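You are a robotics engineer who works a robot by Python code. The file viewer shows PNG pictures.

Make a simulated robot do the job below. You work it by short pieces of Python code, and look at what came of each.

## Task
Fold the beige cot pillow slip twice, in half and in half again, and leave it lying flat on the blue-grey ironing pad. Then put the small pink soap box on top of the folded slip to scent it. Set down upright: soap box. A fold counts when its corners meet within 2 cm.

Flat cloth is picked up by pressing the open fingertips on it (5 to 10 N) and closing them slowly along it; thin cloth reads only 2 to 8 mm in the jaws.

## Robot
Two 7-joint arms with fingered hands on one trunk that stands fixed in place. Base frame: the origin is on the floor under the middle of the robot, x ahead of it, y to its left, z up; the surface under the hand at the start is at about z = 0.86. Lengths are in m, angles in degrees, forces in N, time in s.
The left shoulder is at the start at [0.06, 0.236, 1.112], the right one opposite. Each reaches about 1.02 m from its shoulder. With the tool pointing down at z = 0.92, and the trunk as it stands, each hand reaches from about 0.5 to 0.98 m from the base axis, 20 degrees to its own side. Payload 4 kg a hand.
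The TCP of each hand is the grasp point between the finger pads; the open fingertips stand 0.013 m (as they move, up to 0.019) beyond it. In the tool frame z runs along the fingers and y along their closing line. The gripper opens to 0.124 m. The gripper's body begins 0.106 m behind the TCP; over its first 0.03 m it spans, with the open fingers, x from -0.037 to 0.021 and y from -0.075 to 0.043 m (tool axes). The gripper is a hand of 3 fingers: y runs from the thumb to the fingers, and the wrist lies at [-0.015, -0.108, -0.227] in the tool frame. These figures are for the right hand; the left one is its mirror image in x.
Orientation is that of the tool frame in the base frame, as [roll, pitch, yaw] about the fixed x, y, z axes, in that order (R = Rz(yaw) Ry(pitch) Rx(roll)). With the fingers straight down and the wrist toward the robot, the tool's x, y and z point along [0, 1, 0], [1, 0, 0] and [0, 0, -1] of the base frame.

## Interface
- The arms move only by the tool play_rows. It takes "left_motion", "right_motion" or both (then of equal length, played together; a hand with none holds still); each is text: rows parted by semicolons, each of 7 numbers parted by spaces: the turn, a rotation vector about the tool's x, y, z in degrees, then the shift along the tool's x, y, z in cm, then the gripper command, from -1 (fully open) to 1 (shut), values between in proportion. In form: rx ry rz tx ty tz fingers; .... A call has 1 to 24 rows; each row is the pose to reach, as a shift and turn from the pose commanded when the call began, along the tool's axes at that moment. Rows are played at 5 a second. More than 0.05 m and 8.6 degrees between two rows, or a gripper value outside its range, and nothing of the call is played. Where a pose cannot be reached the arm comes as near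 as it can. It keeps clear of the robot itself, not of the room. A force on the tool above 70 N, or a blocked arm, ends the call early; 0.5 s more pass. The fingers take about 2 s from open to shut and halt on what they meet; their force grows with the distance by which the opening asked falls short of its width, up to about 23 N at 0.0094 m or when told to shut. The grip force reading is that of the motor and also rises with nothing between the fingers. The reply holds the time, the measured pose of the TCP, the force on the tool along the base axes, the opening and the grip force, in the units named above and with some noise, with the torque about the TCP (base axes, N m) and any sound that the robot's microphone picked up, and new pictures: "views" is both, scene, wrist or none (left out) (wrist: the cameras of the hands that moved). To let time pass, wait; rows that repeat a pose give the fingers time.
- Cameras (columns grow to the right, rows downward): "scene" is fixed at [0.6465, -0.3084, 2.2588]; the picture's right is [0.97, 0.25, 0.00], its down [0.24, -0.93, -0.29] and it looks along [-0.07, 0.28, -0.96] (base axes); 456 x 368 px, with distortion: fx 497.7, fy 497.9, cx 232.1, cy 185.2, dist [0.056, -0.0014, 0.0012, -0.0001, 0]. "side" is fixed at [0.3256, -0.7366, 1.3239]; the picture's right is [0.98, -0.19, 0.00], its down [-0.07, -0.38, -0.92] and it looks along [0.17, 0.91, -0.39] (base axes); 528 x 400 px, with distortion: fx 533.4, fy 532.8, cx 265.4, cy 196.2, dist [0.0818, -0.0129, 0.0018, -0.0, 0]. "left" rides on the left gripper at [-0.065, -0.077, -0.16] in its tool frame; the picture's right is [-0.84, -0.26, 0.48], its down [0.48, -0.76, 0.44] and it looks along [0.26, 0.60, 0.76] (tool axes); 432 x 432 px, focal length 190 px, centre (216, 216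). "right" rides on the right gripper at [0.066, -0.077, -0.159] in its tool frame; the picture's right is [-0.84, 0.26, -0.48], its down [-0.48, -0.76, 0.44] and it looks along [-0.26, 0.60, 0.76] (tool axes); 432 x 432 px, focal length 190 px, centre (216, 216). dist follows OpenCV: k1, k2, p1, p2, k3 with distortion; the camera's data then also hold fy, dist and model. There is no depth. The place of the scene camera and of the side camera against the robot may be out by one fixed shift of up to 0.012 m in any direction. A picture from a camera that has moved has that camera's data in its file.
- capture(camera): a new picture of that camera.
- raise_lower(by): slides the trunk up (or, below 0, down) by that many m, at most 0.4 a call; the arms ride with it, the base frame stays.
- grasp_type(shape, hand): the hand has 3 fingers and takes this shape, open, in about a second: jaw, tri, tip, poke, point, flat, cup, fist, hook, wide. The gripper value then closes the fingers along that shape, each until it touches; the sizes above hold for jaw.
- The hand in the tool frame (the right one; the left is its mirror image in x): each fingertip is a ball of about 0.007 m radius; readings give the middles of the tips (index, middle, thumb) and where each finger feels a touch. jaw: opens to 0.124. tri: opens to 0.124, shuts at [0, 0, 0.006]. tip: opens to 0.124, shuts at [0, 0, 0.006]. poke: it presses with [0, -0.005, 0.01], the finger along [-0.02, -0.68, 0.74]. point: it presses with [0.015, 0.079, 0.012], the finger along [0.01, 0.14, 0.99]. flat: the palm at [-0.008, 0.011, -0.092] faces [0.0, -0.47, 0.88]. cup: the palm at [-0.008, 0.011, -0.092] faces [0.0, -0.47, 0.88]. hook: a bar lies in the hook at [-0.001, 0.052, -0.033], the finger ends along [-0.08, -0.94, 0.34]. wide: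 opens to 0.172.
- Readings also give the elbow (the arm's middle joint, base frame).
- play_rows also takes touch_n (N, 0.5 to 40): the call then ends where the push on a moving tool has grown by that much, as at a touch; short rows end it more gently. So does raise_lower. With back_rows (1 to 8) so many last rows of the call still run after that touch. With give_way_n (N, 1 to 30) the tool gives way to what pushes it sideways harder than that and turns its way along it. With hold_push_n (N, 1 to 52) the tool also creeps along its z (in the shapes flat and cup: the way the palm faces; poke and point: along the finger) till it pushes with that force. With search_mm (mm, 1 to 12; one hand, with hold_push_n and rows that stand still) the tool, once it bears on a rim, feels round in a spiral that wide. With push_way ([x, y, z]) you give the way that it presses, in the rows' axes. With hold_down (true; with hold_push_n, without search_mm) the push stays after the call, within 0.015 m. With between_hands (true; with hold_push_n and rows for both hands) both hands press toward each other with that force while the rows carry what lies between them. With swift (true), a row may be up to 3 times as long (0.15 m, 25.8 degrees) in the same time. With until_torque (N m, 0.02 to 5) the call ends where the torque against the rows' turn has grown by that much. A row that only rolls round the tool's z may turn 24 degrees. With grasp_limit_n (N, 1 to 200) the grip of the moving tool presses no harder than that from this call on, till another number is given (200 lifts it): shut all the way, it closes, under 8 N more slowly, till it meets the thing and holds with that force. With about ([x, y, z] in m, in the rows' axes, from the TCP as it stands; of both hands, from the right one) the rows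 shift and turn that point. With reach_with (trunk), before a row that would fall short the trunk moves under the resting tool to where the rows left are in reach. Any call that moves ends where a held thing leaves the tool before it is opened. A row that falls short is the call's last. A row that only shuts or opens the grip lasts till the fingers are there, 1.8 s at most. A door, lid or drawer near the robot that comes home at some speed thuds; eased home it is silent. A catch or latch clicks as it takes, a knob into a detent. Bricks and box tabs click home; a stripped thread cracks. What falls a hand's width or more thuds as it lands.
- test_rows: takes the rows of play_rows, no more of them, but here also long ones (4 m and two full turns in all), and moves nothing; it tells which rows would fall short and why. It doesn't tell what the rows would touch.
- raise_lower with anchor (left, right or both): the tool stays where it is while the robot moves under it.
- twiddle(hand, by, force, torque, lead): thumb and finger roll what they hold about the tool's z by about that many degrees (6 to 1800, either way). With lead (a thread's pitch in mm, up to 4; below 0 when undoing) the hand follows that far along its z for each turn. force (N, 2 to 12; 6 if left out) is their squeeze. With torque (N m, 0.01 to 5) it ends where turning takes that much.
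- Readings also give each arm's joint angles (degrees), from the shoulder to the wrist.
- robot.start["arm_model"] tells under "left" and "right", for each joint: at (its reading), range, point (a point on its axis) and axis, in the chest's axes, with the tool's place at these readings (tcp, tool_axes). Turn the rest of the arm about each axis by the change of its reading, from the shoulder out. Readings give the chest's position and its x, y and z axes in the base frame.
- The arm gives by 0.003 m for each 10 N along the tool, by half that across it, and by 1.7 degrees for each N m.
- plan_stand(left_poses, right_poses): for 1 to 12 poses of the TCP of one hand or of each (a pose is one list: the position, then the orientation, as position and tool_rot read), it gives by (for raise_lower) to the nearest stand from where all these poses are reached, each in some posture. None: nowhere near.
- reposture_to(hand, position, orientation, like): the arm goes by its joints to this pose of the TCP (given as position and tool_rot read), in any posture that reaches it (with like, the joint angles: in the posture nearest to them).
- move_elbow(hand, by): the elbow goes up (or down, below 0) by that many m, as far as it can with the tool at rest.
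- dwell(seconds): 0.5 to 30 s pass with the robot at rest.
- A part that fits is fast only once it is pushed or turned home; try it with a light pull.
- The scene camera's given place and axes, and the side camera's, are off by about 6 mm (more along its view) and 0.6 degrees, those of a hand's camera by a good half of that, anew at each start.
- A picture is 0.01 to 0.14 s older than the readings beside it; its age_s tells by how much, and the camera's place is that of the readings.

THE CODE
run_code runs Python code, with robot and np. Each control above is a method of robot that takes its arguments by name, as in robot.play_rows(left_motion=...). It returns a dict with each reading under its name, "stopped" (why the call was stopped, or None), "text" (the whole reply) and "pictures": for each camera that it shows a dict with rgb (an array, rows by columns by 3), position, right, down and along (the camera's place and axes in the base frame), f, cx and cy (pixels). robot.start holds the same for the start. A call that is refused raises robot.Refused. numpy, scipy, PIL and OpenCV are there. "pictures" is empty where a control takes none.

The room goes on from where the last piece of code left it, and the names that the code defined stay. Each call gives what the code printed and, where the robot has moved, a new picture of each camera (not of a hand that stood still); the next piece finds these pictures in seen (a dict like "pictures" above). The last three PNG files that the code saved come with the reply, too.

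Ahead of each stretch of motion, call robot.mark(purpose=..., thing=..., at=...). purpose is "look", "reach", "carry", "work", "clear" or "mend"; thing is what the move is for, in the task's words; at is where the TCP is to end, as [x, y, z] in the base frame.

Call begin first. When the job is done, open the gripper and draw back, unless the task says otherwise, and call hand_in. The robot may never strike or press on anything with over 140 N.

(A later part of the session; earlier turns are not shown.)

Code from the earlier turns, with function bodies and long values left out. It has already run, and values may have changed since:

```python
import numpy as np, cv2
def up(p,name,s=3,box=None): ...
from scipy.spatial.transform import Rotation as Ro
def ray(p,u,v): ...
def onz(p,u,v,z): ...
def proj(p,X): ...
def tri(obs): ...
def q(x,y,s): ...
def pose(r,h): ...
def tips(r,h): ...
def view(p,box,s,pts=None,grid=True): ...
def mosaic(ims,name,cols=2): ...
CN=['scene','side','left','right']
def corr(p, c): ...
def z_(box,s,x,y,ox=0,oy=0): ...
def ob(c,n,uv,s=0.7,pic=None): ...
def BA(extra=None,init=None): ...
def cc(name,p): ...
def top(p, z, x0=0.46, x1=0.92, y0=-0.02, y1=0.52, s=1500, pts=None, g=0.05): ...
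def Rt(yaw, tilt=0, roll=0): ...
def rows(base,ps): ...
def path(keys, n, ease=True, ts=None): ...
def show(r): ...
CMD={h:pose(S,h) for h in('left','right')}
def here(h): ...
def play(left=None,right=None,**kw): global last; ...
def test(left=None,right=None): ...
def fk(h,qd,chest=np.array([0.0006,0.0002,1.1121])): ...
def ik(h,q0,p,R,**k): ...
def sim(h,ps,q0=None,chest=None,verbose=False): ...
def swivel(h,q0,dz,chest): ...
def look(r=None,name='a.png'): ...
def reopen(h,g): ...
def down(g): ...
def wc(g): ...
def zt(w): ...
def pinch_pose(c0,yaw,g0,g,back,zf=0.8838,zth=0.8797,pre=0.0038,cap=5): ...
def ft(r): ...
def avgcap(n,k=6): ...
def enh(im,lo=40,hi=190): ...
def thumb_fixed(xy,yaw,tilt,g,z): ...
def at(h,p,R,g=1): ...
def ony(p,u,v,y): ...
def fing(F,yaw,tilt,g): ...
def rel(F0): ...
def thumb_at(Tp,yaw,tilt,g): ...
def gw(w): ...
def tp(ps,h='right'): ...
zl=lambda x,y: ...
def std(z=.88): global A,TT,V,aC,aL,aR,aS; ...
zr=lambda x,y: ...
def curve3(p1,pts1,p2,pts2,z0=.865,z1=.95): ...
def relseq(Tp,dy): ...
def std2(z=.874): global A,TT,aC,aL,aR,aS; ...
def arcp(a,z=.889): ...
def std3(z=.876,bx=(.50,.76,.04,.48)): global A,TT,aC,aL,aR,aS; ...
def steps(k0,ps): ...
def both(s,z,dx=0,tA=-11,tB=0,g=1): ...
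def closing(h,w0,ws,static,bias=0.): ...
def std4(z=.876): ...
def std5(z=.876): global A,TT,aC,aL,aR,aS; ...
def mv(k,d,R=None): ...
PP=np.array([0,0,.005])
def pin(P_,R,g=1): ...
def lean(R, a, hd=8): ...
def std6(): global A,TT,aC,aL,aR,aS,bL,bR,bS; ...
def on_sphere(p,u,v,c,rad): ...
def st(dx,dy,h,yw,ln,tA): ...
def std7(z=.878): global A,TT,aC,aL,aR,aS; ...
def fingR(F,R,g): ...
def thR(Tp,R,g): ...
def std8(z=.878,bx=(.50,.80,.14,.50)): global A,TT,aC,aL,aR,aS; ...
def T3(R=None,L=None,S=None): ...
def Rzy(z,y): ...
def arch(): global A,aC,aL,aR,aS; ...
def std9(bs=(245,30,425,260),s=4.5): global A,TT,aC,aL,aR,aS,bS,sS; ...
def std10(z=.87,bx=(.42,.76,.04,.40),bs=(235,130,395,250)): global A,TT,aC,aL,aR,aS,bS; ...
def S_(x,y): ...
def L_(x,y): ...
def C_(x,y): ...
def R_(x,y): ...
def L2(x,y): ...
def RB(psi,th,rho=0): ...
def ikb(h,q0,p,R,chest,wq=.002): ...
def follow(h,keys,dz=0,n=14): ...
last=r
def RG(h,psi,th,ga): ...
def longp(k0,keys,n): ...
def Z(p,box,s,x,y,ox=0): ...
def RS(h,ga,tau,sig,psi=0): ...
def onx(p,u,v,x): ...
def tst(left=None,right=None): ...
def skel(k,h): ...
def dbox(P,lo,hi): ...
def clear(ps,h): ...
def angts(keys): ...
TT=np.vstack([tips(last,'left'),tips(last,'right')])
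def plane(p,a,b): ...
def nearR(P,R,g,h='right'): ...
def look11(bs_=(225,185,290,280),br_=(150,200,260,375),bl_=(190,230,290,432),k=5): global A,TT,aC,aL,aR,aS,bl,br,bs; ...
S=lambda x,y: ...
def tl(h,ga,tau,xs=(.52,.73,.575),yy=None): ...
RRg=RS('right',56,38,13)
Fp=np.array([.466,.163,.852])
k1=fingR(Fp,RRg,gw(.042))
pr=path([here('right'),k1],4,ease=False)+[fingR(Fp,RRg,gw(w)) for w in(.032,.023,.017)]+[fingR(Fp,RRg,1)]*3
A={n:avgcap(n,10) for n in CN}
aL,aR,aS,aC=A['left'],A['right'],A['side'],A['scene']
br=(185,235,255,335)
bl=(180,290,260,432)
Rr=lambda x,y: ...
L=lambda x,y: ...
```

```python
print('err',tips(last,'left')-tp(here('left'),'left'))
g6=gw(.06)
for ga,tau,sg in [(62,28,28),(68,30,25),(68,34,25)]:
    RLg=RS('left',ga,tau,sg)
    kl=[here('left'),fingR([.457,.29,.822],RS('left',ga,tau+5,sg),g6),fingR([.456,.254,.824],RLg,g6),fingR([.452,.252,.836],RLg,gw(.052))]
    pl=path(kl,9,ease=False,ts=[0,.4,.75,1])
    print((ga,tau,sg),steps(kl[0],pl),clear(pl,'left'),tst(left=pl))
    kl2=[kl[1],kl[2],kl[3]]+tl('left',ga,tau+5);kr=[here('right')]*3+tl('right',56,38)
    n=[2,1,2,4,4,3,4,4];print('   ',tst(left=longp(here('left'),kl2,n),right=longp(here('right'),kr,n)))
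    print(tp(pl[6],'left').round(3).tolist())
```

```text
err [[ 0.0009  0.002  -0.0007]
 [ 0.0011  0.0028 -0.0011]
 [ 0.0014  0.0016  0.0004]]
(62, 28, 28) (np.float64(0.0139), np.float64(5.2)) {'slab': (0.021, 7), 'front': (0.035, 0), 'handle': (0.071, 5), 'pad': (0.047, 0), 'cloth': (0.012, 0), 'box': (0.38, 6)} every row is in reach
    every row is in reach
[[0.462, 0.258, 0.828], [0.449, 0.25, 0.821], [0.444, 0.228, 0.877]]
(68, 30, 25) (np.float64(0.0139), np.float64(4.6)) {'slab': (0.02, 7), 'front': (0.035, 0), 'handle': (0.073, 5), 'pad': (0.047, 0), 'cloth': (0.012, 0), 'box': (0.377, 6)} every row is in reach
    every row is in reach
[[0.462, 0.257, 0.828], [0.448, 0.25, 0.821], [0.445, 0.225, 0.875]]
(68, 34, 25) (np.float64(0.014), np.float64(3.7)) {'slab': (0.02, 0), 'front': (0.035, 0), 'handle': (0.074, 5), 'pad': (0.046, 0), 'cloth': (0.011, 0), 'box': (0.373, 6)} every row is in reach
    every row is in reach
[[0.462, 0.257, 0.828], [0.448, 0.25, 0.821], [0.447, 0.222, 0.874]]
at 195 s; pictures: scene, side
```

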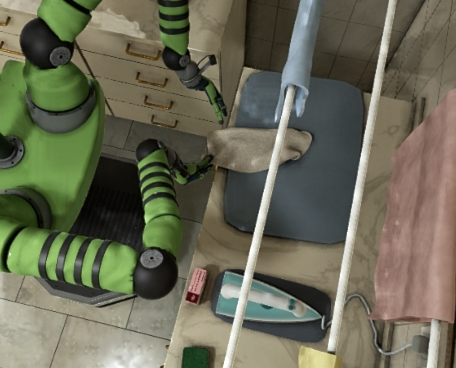

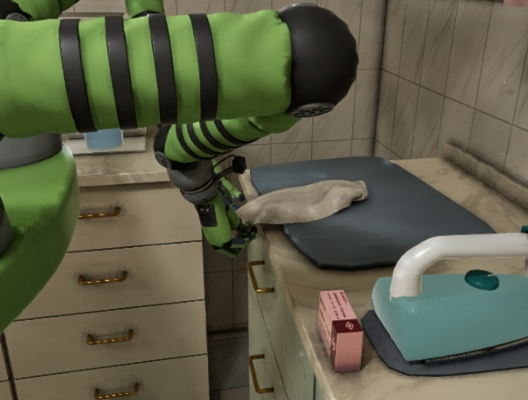

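```python
RLg=RS('left',68,30,25);g68=gw(.068)
kl=[here('left'),fingR([.456,.295,.822],RS('left',66,35,26),g68),fingR([.455,.252,.823],RLg,g68),fingR([.452,.249,.835],RLg,gw(.052))]
pl=path(kl,9,ease=False,ts=[0,.38,.75,1]);print(steps(kl[0],pl),tst(left=pl))
robot.mark(purpose='reach',thing='pillow slip',at=list(map(float,pl[-1][0])))
r=play(left=pl)
look11((205,165,285,255),(170,230,270,400),(160,190,280,400))
```

```text
(np.float64(0.016), np.float64(4.8)) every row is in reach
t 197.2 stopped None
left [0.4447, 0.2437, 0.8586] [-110.3, 23.2, -156.0] F [0.3, -0.8, 0.6] w 0.0368 gf 0.1 
    tips [[-0.008, 0.0244, 0.005], [0.0094, 0.0259, 0.0039], [-0.0003, -0.0241, 0.0077]] q [83.0, 63.3, 43.6, 141.0, -163.5, 29.0, -157.7] elb [0.1304, 0.6279, 1.2313]
right [0.462, 0.1628, 0.8597] [-120.5, -10.7, -34.8] F [-1.2, -1.0, -0.6] w 0.0003 gf 23.2 
    tips [[0.0078, -0.0013, 0.0048], [-0.0086, 0.0064, 0.0074], [-0.0055, -0.0066, 0.0061]] q [2.1, 83.0, 42.1, 121.6, -127.7, 64.9, -106.9] elb [0.4586, -0.2327, 1.2318]
[[0.4587 0.2541 0.8391]
 [0.4439 0.2492 0.8313]
 [0.4441 0.2264 0.877 ]
 [0.4712 0.1622 0.8599]
 [0.4583 0.1692 0.849 ]
 [0.4621 0.1732 0.8612]]
at 197 s; pictures: scene, left, side, a.png, b.png
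```

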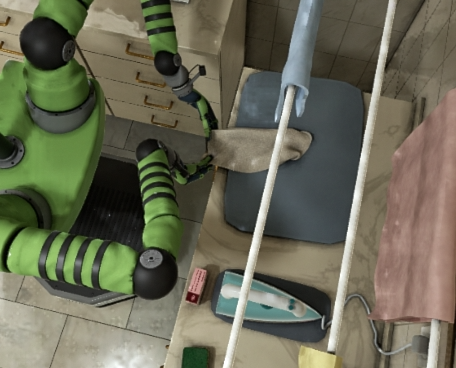

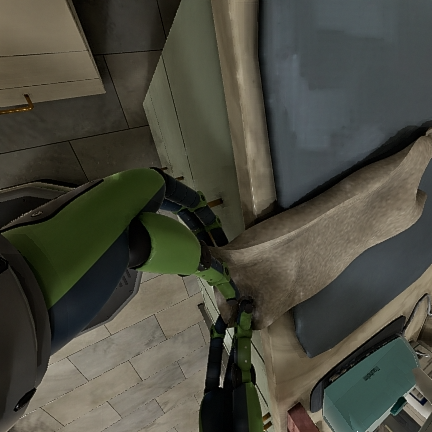

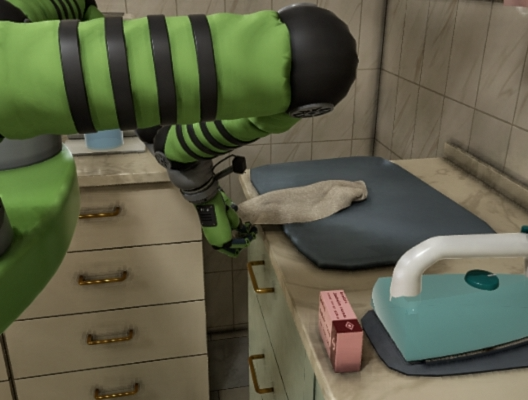

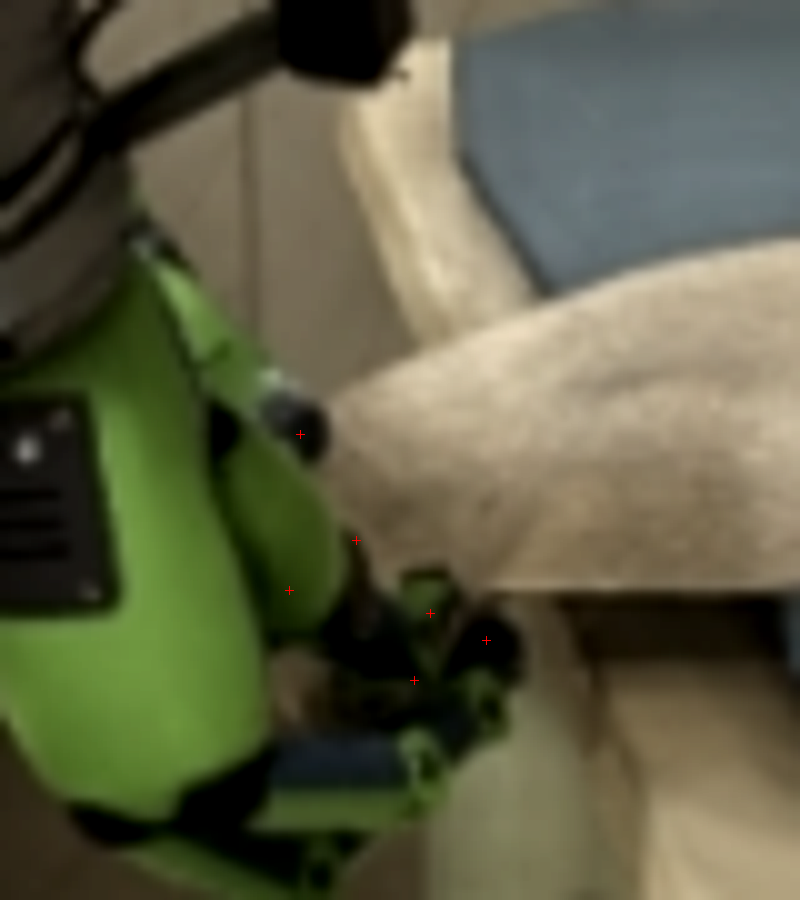

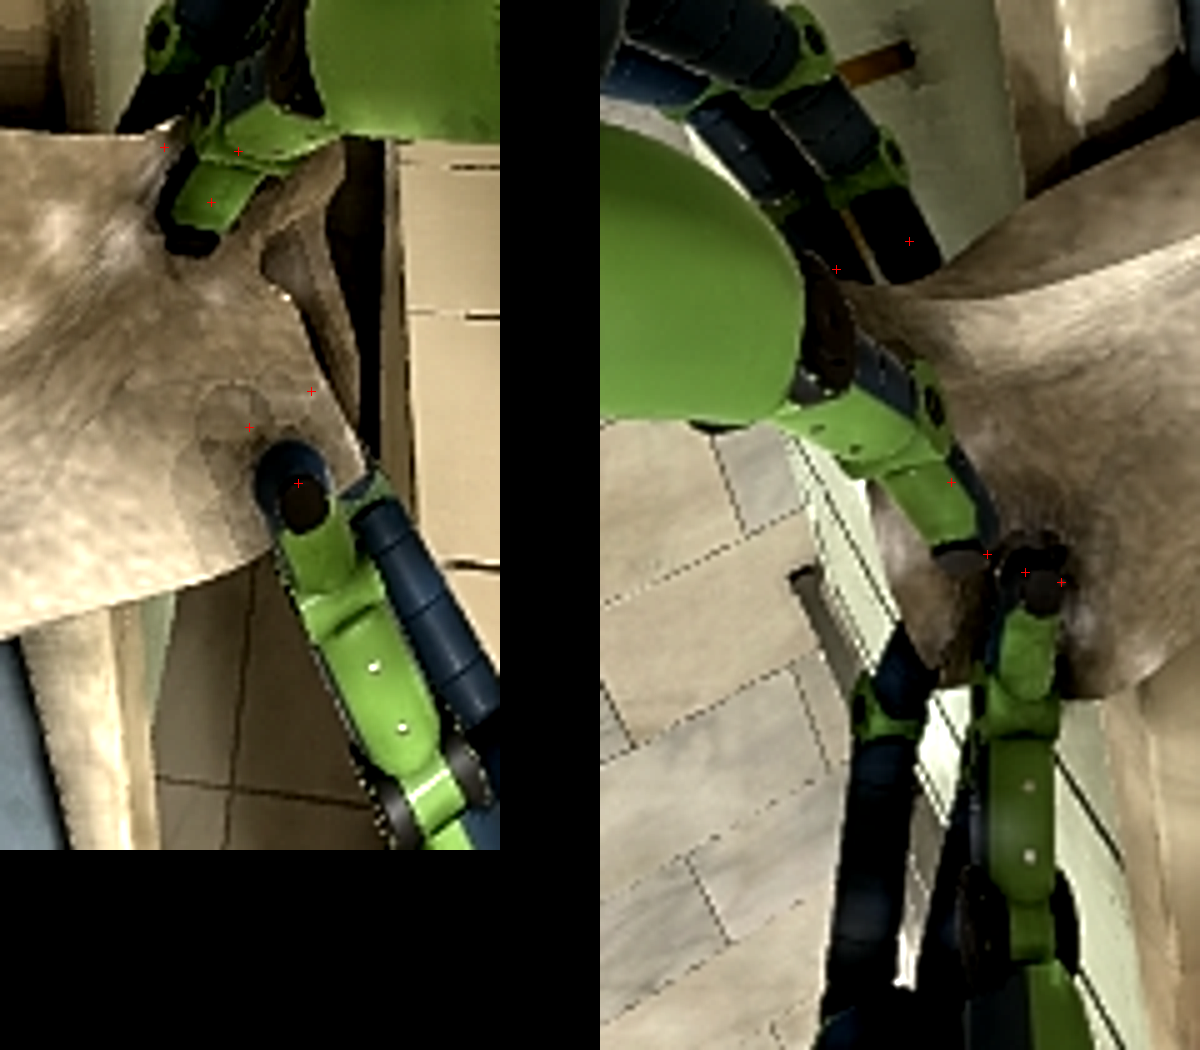

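```python
L=lambda x,y:Z(aL,bl,5,x,y,600);Rr=lambda x,y:Z(aR,br,5,x,y)
for x,y in[(860,283),(900,285),(940,272),(1000,225)]:
    c=min(((tri([L(x,y),Rr(a,b)]),a) for a,b in zip(np.linspace(100,365,54),np.interp(np.linspace(100,365,54),[100,200,275,335,365],[608,585,550,500,478]))),key=lambda t:t[0][1][0])
    print((x,y),c,[onz(*L(x,y),z).round(3).tolist() for z in(.84,.85,.86)])
for x,y in [(365,470),(335,500),(320,375),(290,298)]:
    print((x,y),[onz(*Rr(x,y),z).round(3).tolist() for z in(.84,.85,.86)])
```

```text
(860, 283) ((array([0.4417, 0.2608, 0.8559]), [0.0001, 0.0001]), np.float64(315.0)) [[0.446, 0.25, 0.84], [0.443, 0.257, 0.85], [0.441, 0.264, 0.86]]
(900, 285) ((array([0.4473, 0.261 , 0.8616]), [0.0001, 0.0001]), np.float64(290.0)) [[0.454, 0.245, 0.84], [0.451, 0.253, 0.85], [0.448, 0.26, 0.86]]
(940, 272) ((array([0.4544, 0.2632, 0.8658]), [0.0003, 0.0003]), np.float64(255.0)) [[0.464, 0.245, 0.84], [0.46, 0.252, 0.85], [0.456, 0.259, 0.86]]
(1000, 225) ((array([0.466 , 0.2693, 0.8681]), [0.0002, 0.0002]), np.float64(205.0)) [[0.48, 0.25, 0.84], [0.475, 0.257, 0.85], [0.47, 0.264, 0.86]]
(365, 470) [[0.43, 0.263, 0.84], [0.431, 0.252, 0.85], [0.431, 0.241, 0.86]]
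(335, 500) [[0.438, 0.274, 0.84], [0.437, 0.262, 0.85], [0.437, 0.25, 0.86]]
(320, 375) [[0.442, 0.235, 0.84], [0.441, 0.225, 0.85], [0.441, 0.215, 0.86]]
(290, 298) [[0.449, 0.213, 0.84], [0.448, 0.205, 0.85], [0.447, 0.196, 0.86]]
at 197 s; pictures: none, as the robot has not moved
```

```python
Fp=np.array([.453,.249,.838])
pl=[fingR(Fp-[.001,0,.002]*np.array(1 if w>.035 else 0),RLg,gw(w)) for w in(.042,.032,.023,.017)]+[fingR(Fp,RLg,1)]*3
print(steps(here('left'),pl),tst(left=pl))
robot.mark(purpose='reach',thing='pillow slip',at=list(map(float,pl[-1][0])))
r=play(left=pl)
look11((205,165,285,255),(170,230,270,400),(160,190,280,400))
enh(top(aC,.86,.40,.80,.08,.36,2600,list(TT),.02),10,200).save('c.png')
```

```text
(np.float64(0.0045), np.float64(0.0)) every row is in reach
t 199.4 stopped None
left [0.4501, 0.2516, 0.8455] [-110.3, 23.2, -156.0] F [0.4, -1.3, 0.8] w 0.0 gf 23.4 
    tips [[-0.012, 0.0031, 0.0051], [0.0092, 0.0048, 0.006], [0.0008, -0.0091, 0.0075]] q [82.8, 64.3, 42.5, 138.5, -164.3, 27.3, -158.2] elb [0.1318, 0.6259, 1.2262]
right [0.4619, 0.1629, 0.8598] [-120.5, -10.7, -34.8] F [-0.8, 2.4, 0.0] w 0.0003 gf 23.2 
    tips [[0.0078, -0.0013, 0.0048], [-0.0086, 0.0064, 0.0074], [-0.0055, -0.0066, 0.0061]] q [2.1, 83.0, 42.1, 121.6, -127.7, 64.9, -106.9] elb [0.4586, -0.2327, 1.2318]
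[[0.4634 0.2534 0.8459]
 [0.4464 0.2456 0.8358]
 [0.4514 0.241  0.8506]
 [0.4711 0.1623 0.86  ]
 [0.4582 0.1693 0.8491]
 [0.462  0.1733 0.8613]]
at 201 s; pictures: scene, left, side, a.png, b.png, c.png
```

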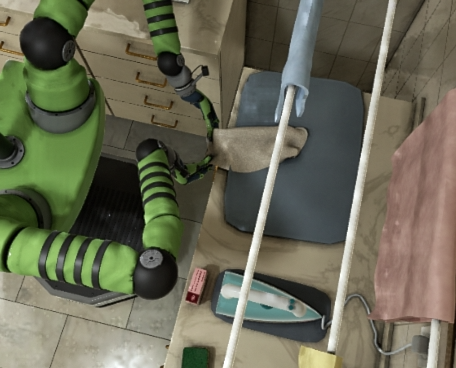

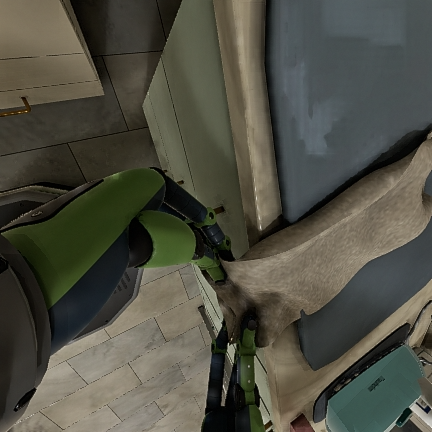

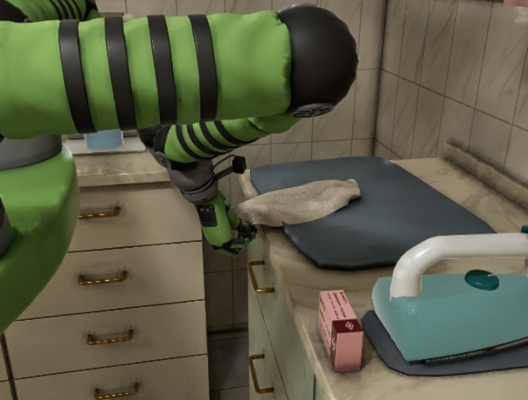

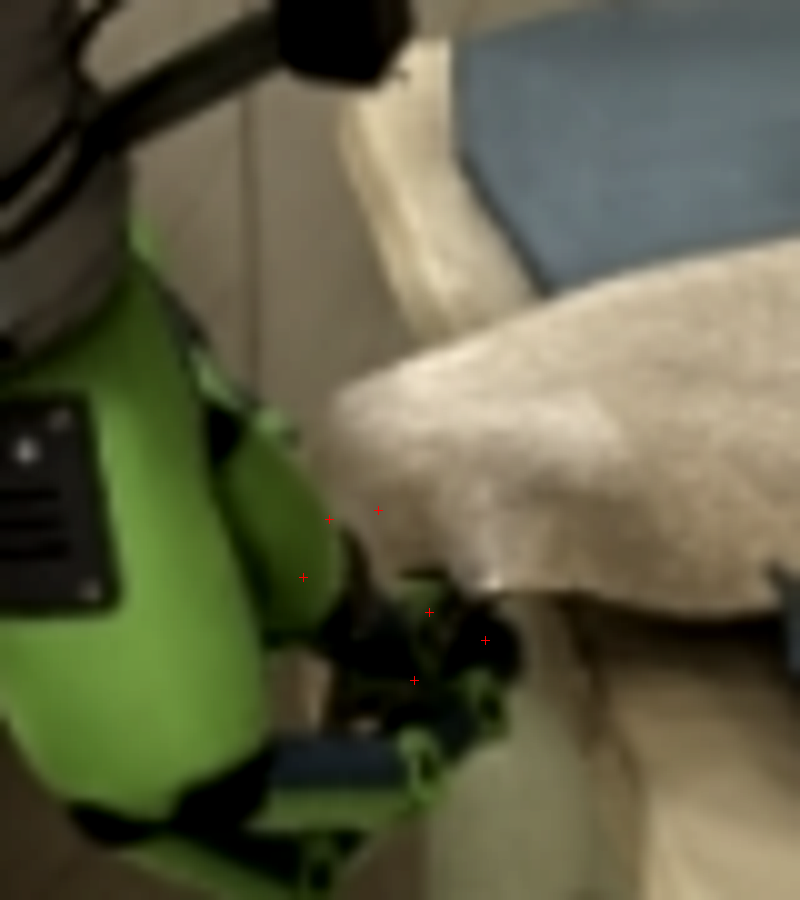

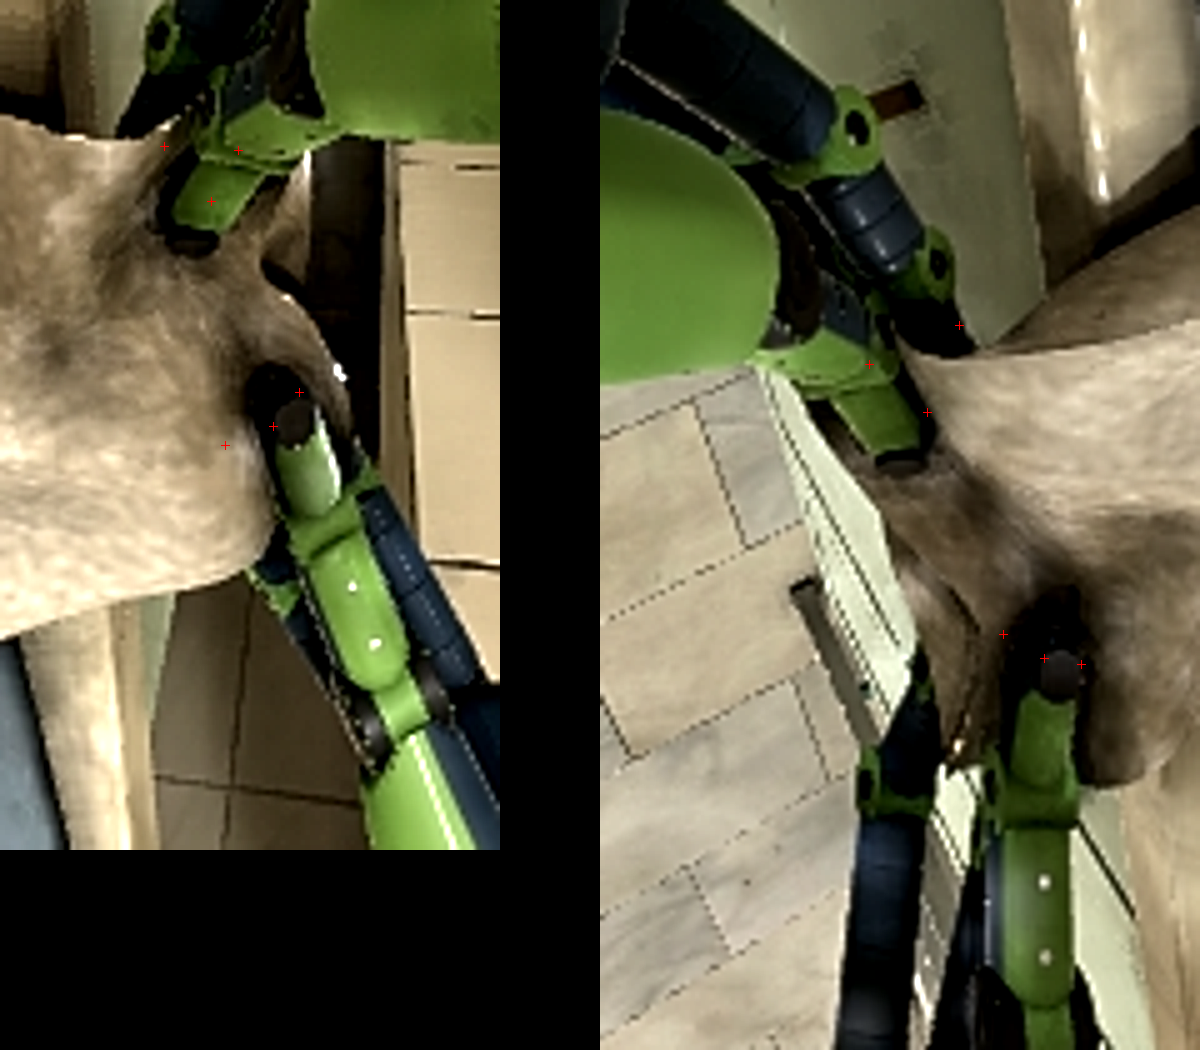

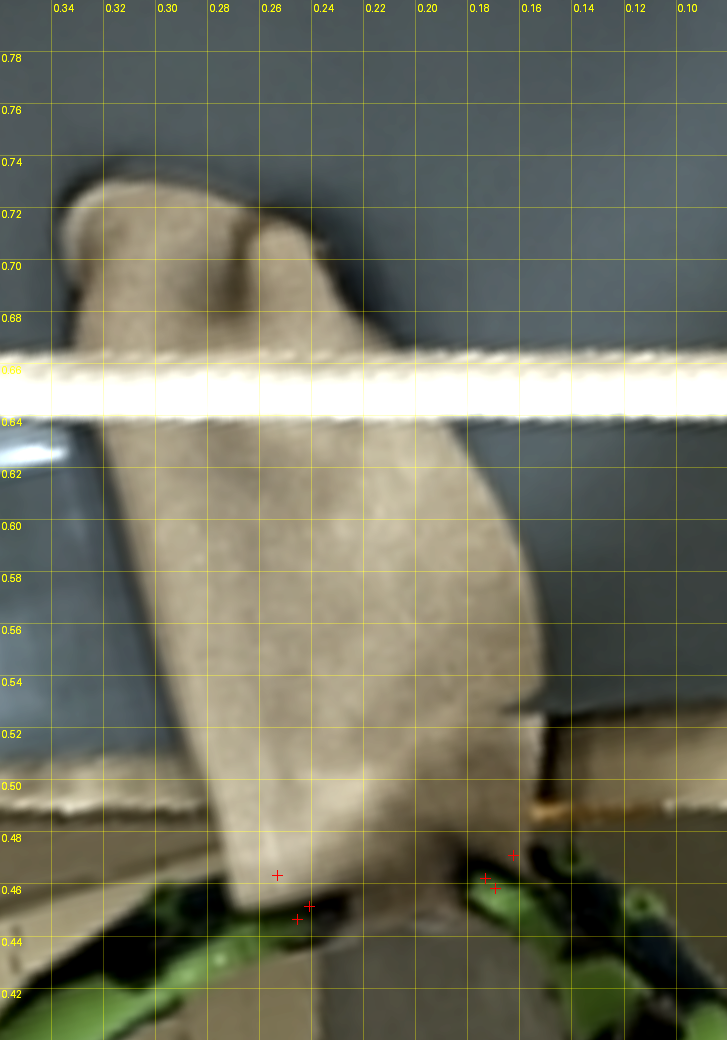

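```python
print(PP)
PR0=CMD['right'][0]+CMD['right'][1]@PP;PL0=CMD['left'][0]+CMD['left'][1]@PP
print(PR0,PL0,np.linalg.norm(PL0-PR0), pose(last,'right')[0]-CMD['right'][0],pose(last,'left')[0]-CMD['left'][0])
def both(c,sig,psi=0,dz=0,sep=.075,gr=56,tr=38,gl=68,tl_=32,dx=0):
    c=np.array(c,float);Rz=Ro.from_euler('z',psi,degrees=True).as_matrix();v=Rz@np.array([dx/2,sep/2,dz/2])
    return pin(c+v,RS('left',gl,tl_,sig,psi)),pin(c-v,RS('right',gr,tr,sig,psi))
def two(keys,n,ts=None,ease=True):
    pl=path([here('left')]+[k[0] for k in keys],n,ease,ts);pr=path([here('right')]+[k[1] for k in keys],n,ease,ts);return pl,pr
for sg in(-10,-25,-40):
    ks=[both([.465,.207,.92],10,dx=-.006),both([.49,.21,1.05],sg/2),both([.50,.21,1.215],sg,dz=-.004),both([.58,.21,1.17],sg*.7),both([.70,.21,1.08],0),both([.70,.21,.98],5),both([.585,.21,.90],0)]
    n=[3,3,4,3,4,3,4]
    print(sg,tst(left=longp(here('left'),[k[0] for k in ks],n),right=longp(here('right'),[k[1] for k in ks],n)))
    for k in ks[2:5]: print('   wrists',skel(k[0],'left')[0][-1].round(3),skel(k[1],'right')[0][-1].round(3),'cams',skel(k[0],'left')[0][-2].round(3),skel(k[1],'right')[0][-2].round(3))
```

```text
[0.    0.    0.005]
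[0.4671 0.1667 0.8581] [0.4516 0.2456 0.8443] 0.08164500464605648 [-0.0024 -0.0005 -0.0008] [ 0.001   0.0019 -0.0003]
-10 every row is in reach
   wrists [0.472 0.371 1.436] [0.463 0.084 1.455] cams [0.55  0.363 1.359] [0.537 0.068 1.375]
   wrists [0.54  0.371 1.391] [0.531 0.084 1.406] cams [0.623 0.363 1.318] [0.609 0.068 1.329]
   wrists [0.634 0.371 1.295] [0.623 0.084 1.308] cams [0.724 0.363 1.232] [0.709 0.068 1.242]
-25 every row is in reach
   wrists [0.531 0.371 1.435] [0.526 0.084 1.456] cams [0.586 0.363 1.341] [0.576 0.068 1.36 ]
   wrists [0.581 0.371 1.394] [0.575 0.084 1.411] cams [0.649 0.363 1.308] [0.637 0.068 1.321]
   wrists [0.634 0.371 1.295] [0.623 0.084 1.308] cams [0.724 0.363 1.232] [0.709 0.068 1.242]
-40 every row is in reach
   wrists [0.587 0.371 1.42 ] [0.587 0.084 1.441] cams [0.617 0.363 1.314] [0.611 0.068 1.335]
   wrists [0.622 0.371 1.39 ] [0.619 0.084 1.408] cams [0.673 0.363 1.293] [0.664 0.068 1.309]
   wrists [0.634 0.371 1.295] [0.623 0.084 1.308] cams [0.724 0.363 1.232] [0.709 0.068 1.242]
at 201 s; pictures: scene, side
```

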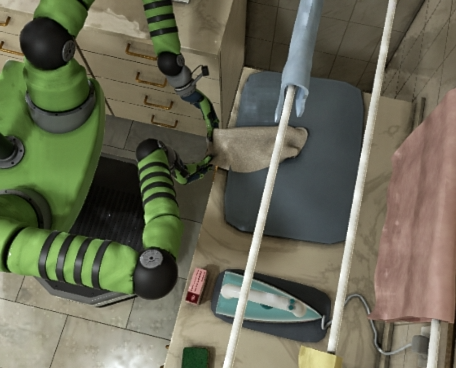

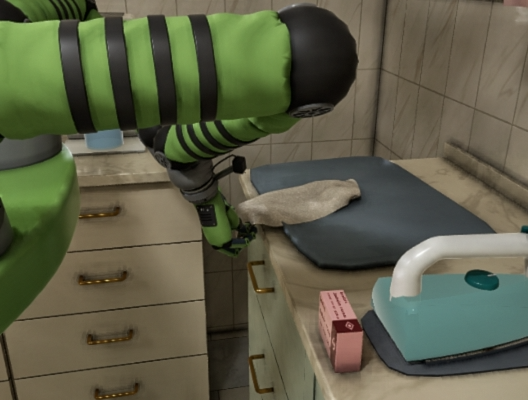

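```python
def both(c,sig,psi=0,dz=0,sep=.078,gr=56,tr=38,gl=68,tl_=30,dx=0):
    c=np.array(c,float);Rz=Ro.from_euler('z',psi,degrees=True).as_matrix();v=Rz@np.array([dx/2,sep/2,dz/2])
    return pin(c+v,RS('left',gl,tl_,sig,psi)),pin(c-v,RS('right',gr,tr,sig,psi))
ks=[both([.463,.207,.90],12,dx=-.010,dz=-.008,sep=.077),both([.485,.21,1.04],-8,dx=-.004,dz=-.005),both([.50,.21,1.22],-25,dz=-.004)]
pl,pr=two(ks,20,ts=[0,.18,.55,1])
print(steps(here('left'),pl),steps(here('right'),pr),clear(pl,'left')['slab'],clear(pr,'right')['slab']);t_=tst(left=pl,right=pr);print(t_)
if 'every row' in t_:
    robot.mark(purpose='work',thing='pillow slip',at=list(map(float,pr[-1][0])))
    r=play(left=pl,right=pr)
std9((200,20,380,260),4.5)
```

```text
(np.float64(0.0274), np.float64(3.6)) (np.float64(0.0273), np.float64(3.6)) (0.018, 2) (0.008, 0)
every row is in reach
t 205.7 stopped None
left [0.4991, 0.253, 1.2195] [-129.8, -22.8, -155.8] F [-0.4, 0.1, 0.8] w 0.0 gf 22.4 
    tips [[-0.0078, -0.0034, 0.0043], [0.0081, 0.0065, 0.008], [0.0059, -0.0044, 0.0059]] q [-53.7, 31.7, -82.2, 104.3, -154.5, -86.5, -96.7] elb [0.2164, 0.2116, 1.5774]
right [0.4979, 0.1663, 1.2241] [-142.5, 20.5, -36.7] F [0.4, 0.1, 0.1] w 0.0003 gf 22.8 
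    tips [[0.0078, -0.0013, 0.0048], [-0.01, 0.0077, 0.0078], [-0.0055, -0.0066, 0.0061]] q [2.1, 64.5, 79.0, 86.8, -49.2, 91.2, -151.2] elb [0.4201, -0.2764, 1.3717]
[[0.5079 0.2509 1.2163]
 [0.4895 0.2465 1.2133]
 [0.497  0.244  1.2214]
 [0.5053 0.1657 1.2185]
 [0.4865 0.1731 1.2174]
 [0.4989 0.1767 1.2253]]
at 208 s; pictures: scene, right, left, side, a.png, b.png, c.png
```

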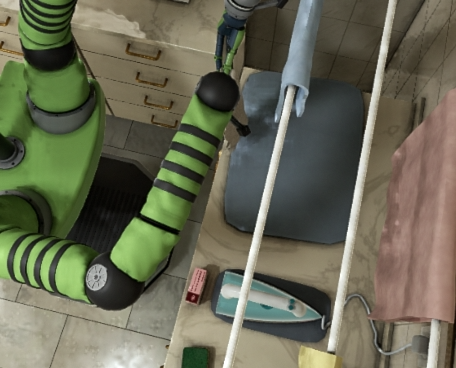

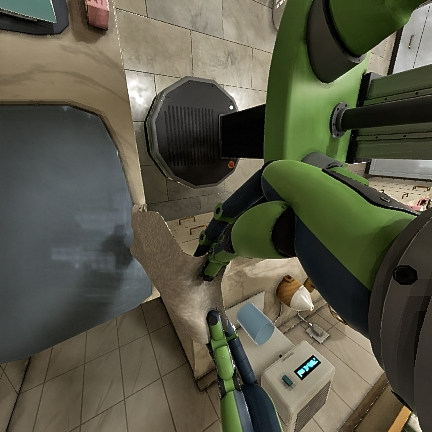

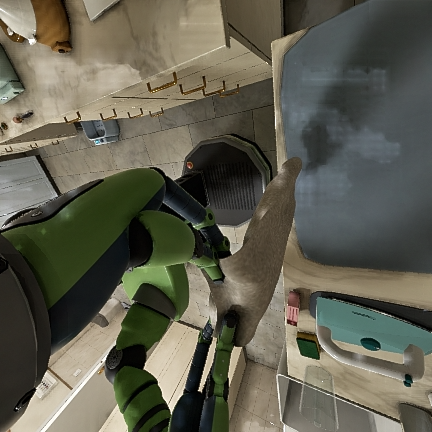

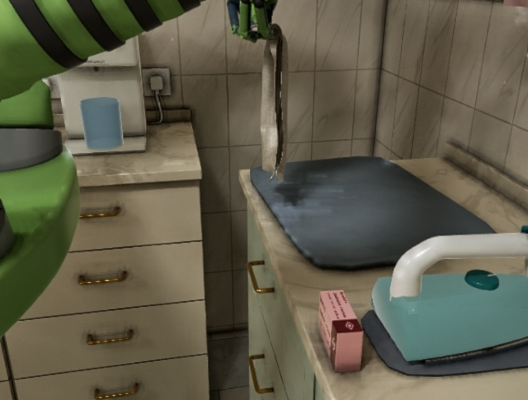

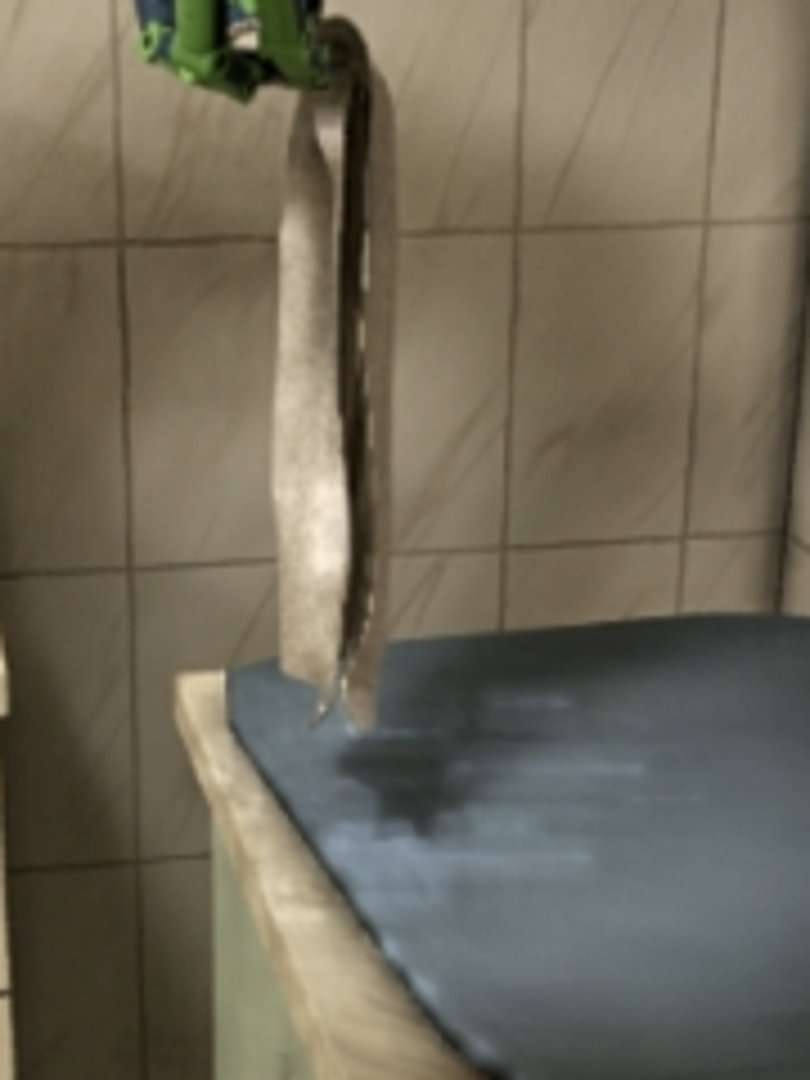

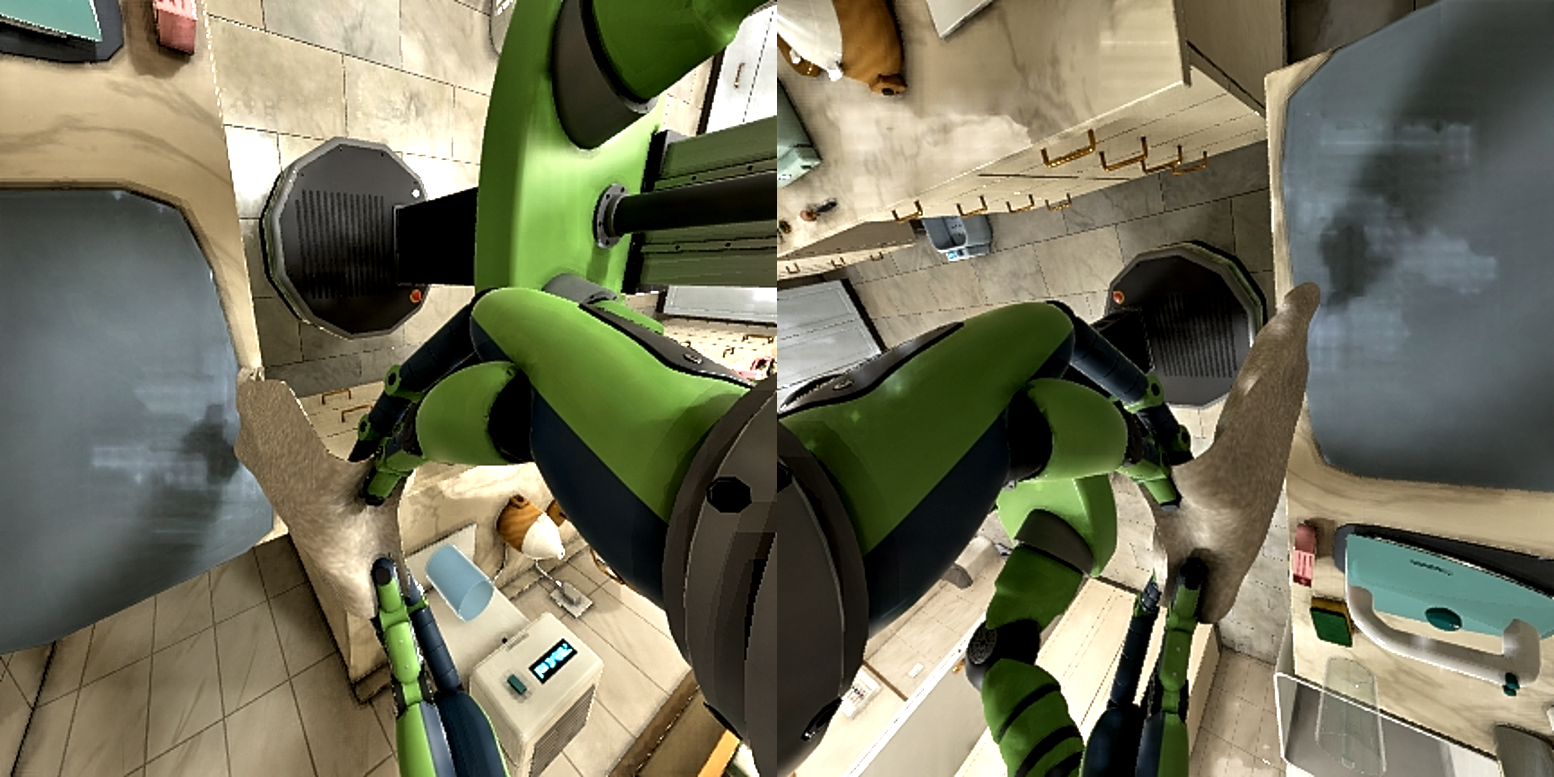

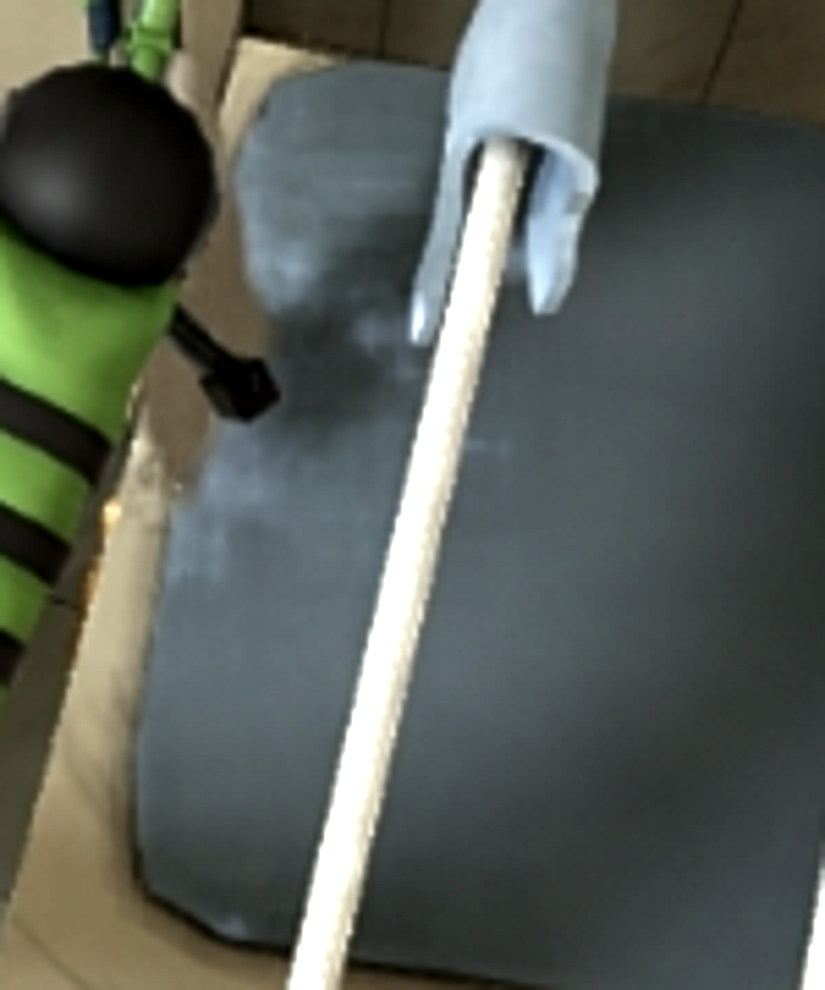

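```python
A={n:avgcap(n,10) for n in CN};aL,aR,aS,aC=A['left'],A['right'],A['side'],A['scene']
bs=(255,140,295,190);br=(120,195,165,265);bl=(270,145,315,215);bc=(210,110,260,165)
mosaic([enh(view(aS,bs,16),20,190),enh(view(aR,br,12),10,170)],'a.png')
mosaic([enh(view(aL,bl,11),20,170),enh(view(aC,bc,14),10,190)],'b.png')
```

```text
at 208 s; pictures: a.png, b.png
```

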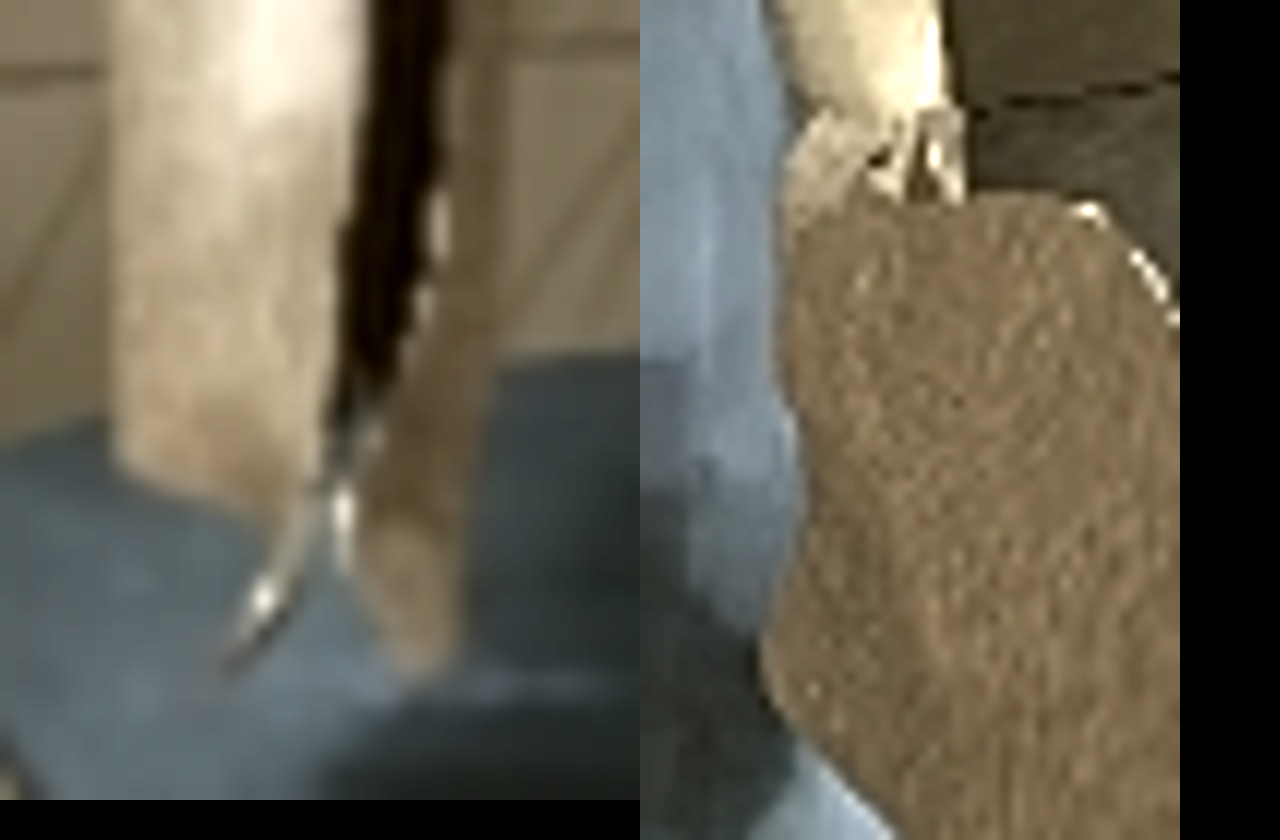

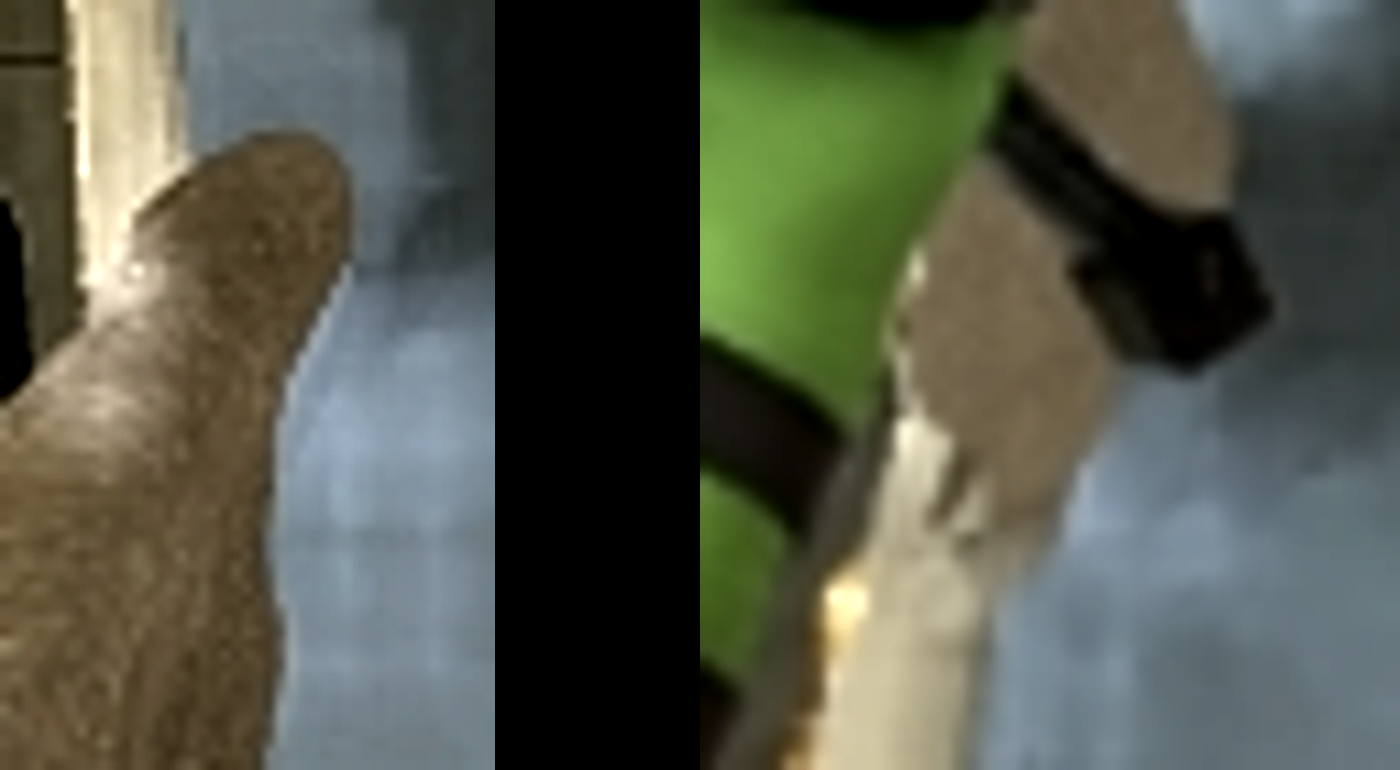

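```python
S=lambda x,y:Z(aS,bs,16,x,y);Rr=lambda x,y:Z(aR,br,12,x,y,640);L=lambda x,y:Z(aL,bl,11,x,y);C=lambda x,y:Z(aC,bc,14,x,y,700)
print('F',tri([S(225,678),Rr(955,108)]),tri([S(225,678),Rr(925,108)]))
print('N',tri([S(420,692),Rr(835,110)]),tri([S(420,692),Rr(800,135)]),tri([S(345,560),Rr(895,125)]))
print('LC',tri([S(115,462),L(135,215)]),tri([S(115,462),L(270,130)]),tri([S(470,560),L(340,165)]),tri([S(495,380),L(340,165)]))
print('bulge',tri([Rr(765,660),L(345,200)]),tri([Rr(765,660),C(1235,150)]))
for nm,o in dict(F=S(225,678),N=S(420,692),LC=S(115,462),Nb=S(470,560)).items(): print(nm,[ony(*o,y).round(3).tolist() for y in(.14,.17,.2,.25,.28)])
enh(view(aS,(240,15,310,195),6),10,190).save('a.png')
mosaic([enh(view(aR,(120,195,240,370),5),10,170),enh(view(aL,(195,145,315,360),4.5),10,170)],'b.png')
```

```text
F (array([0.5051, 0.1739, 0.9487]), [0.0017, 0.0017]) (array([0.5076, 0.1741, 0.9479]), [0.0042, 0.0042])
N (array([0.5263, 0.171 , 0.9469]), [0.0, 0.0]) (array([0.5299, 0.176 , 0.9442]), [0.0026, 0.0026]) (array([0.5182, 0.1711, 0.9638]), [0.0011, 0.0011])
LC (array([0.5104, 0.2755, 0.9389]), [0.002, 0.002]) (array([0.5231, 0.289 , 0.9326]), [0.0121, 0.0121]) (array([0.5505, 0.2761, 0.9228]), [0.0049, 0.0049]) (array([0.5535, 0.2809, 0.9459]), [0.006, 0.006])
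bulge (array([0.5509, 0.2749, 0.9406]), [0.0029, 0.0029]) (array([0.5467, 0.3222, 0.8491]), [0.0035, 0.0035])
F [[0.497, 0.14, 0.963], [0.503, 0.17, 0.951], [0.508, 0.2, 0.939], [0.518, 0.25, 0.919], [0.524, 0.28, 0.906]]
N [[0.519, 0.14, 0.96], [0.526, 0.17, 0.947], [0.533, 0.2, 0.935], [0.543, 0.25, 0.915], [0.55, 0.28, 0.903]]
LC [[0.484, 0.14, 0.99], [0.49, 0.17, 0.979], [0.495, 0.2, 0.967], [0.504, 0.25, 0.949], [0.509, 0.28, 0.938]]
Nb [[0.525, 0.14, 0.975], [0.532, 0.17, 0.964], [0.539, 0.2, 0.952], [0.55, 0.25, 0.932], [0.556, 0.28, 0.921]]
at 208 s; pictures: a.png, b.png
```

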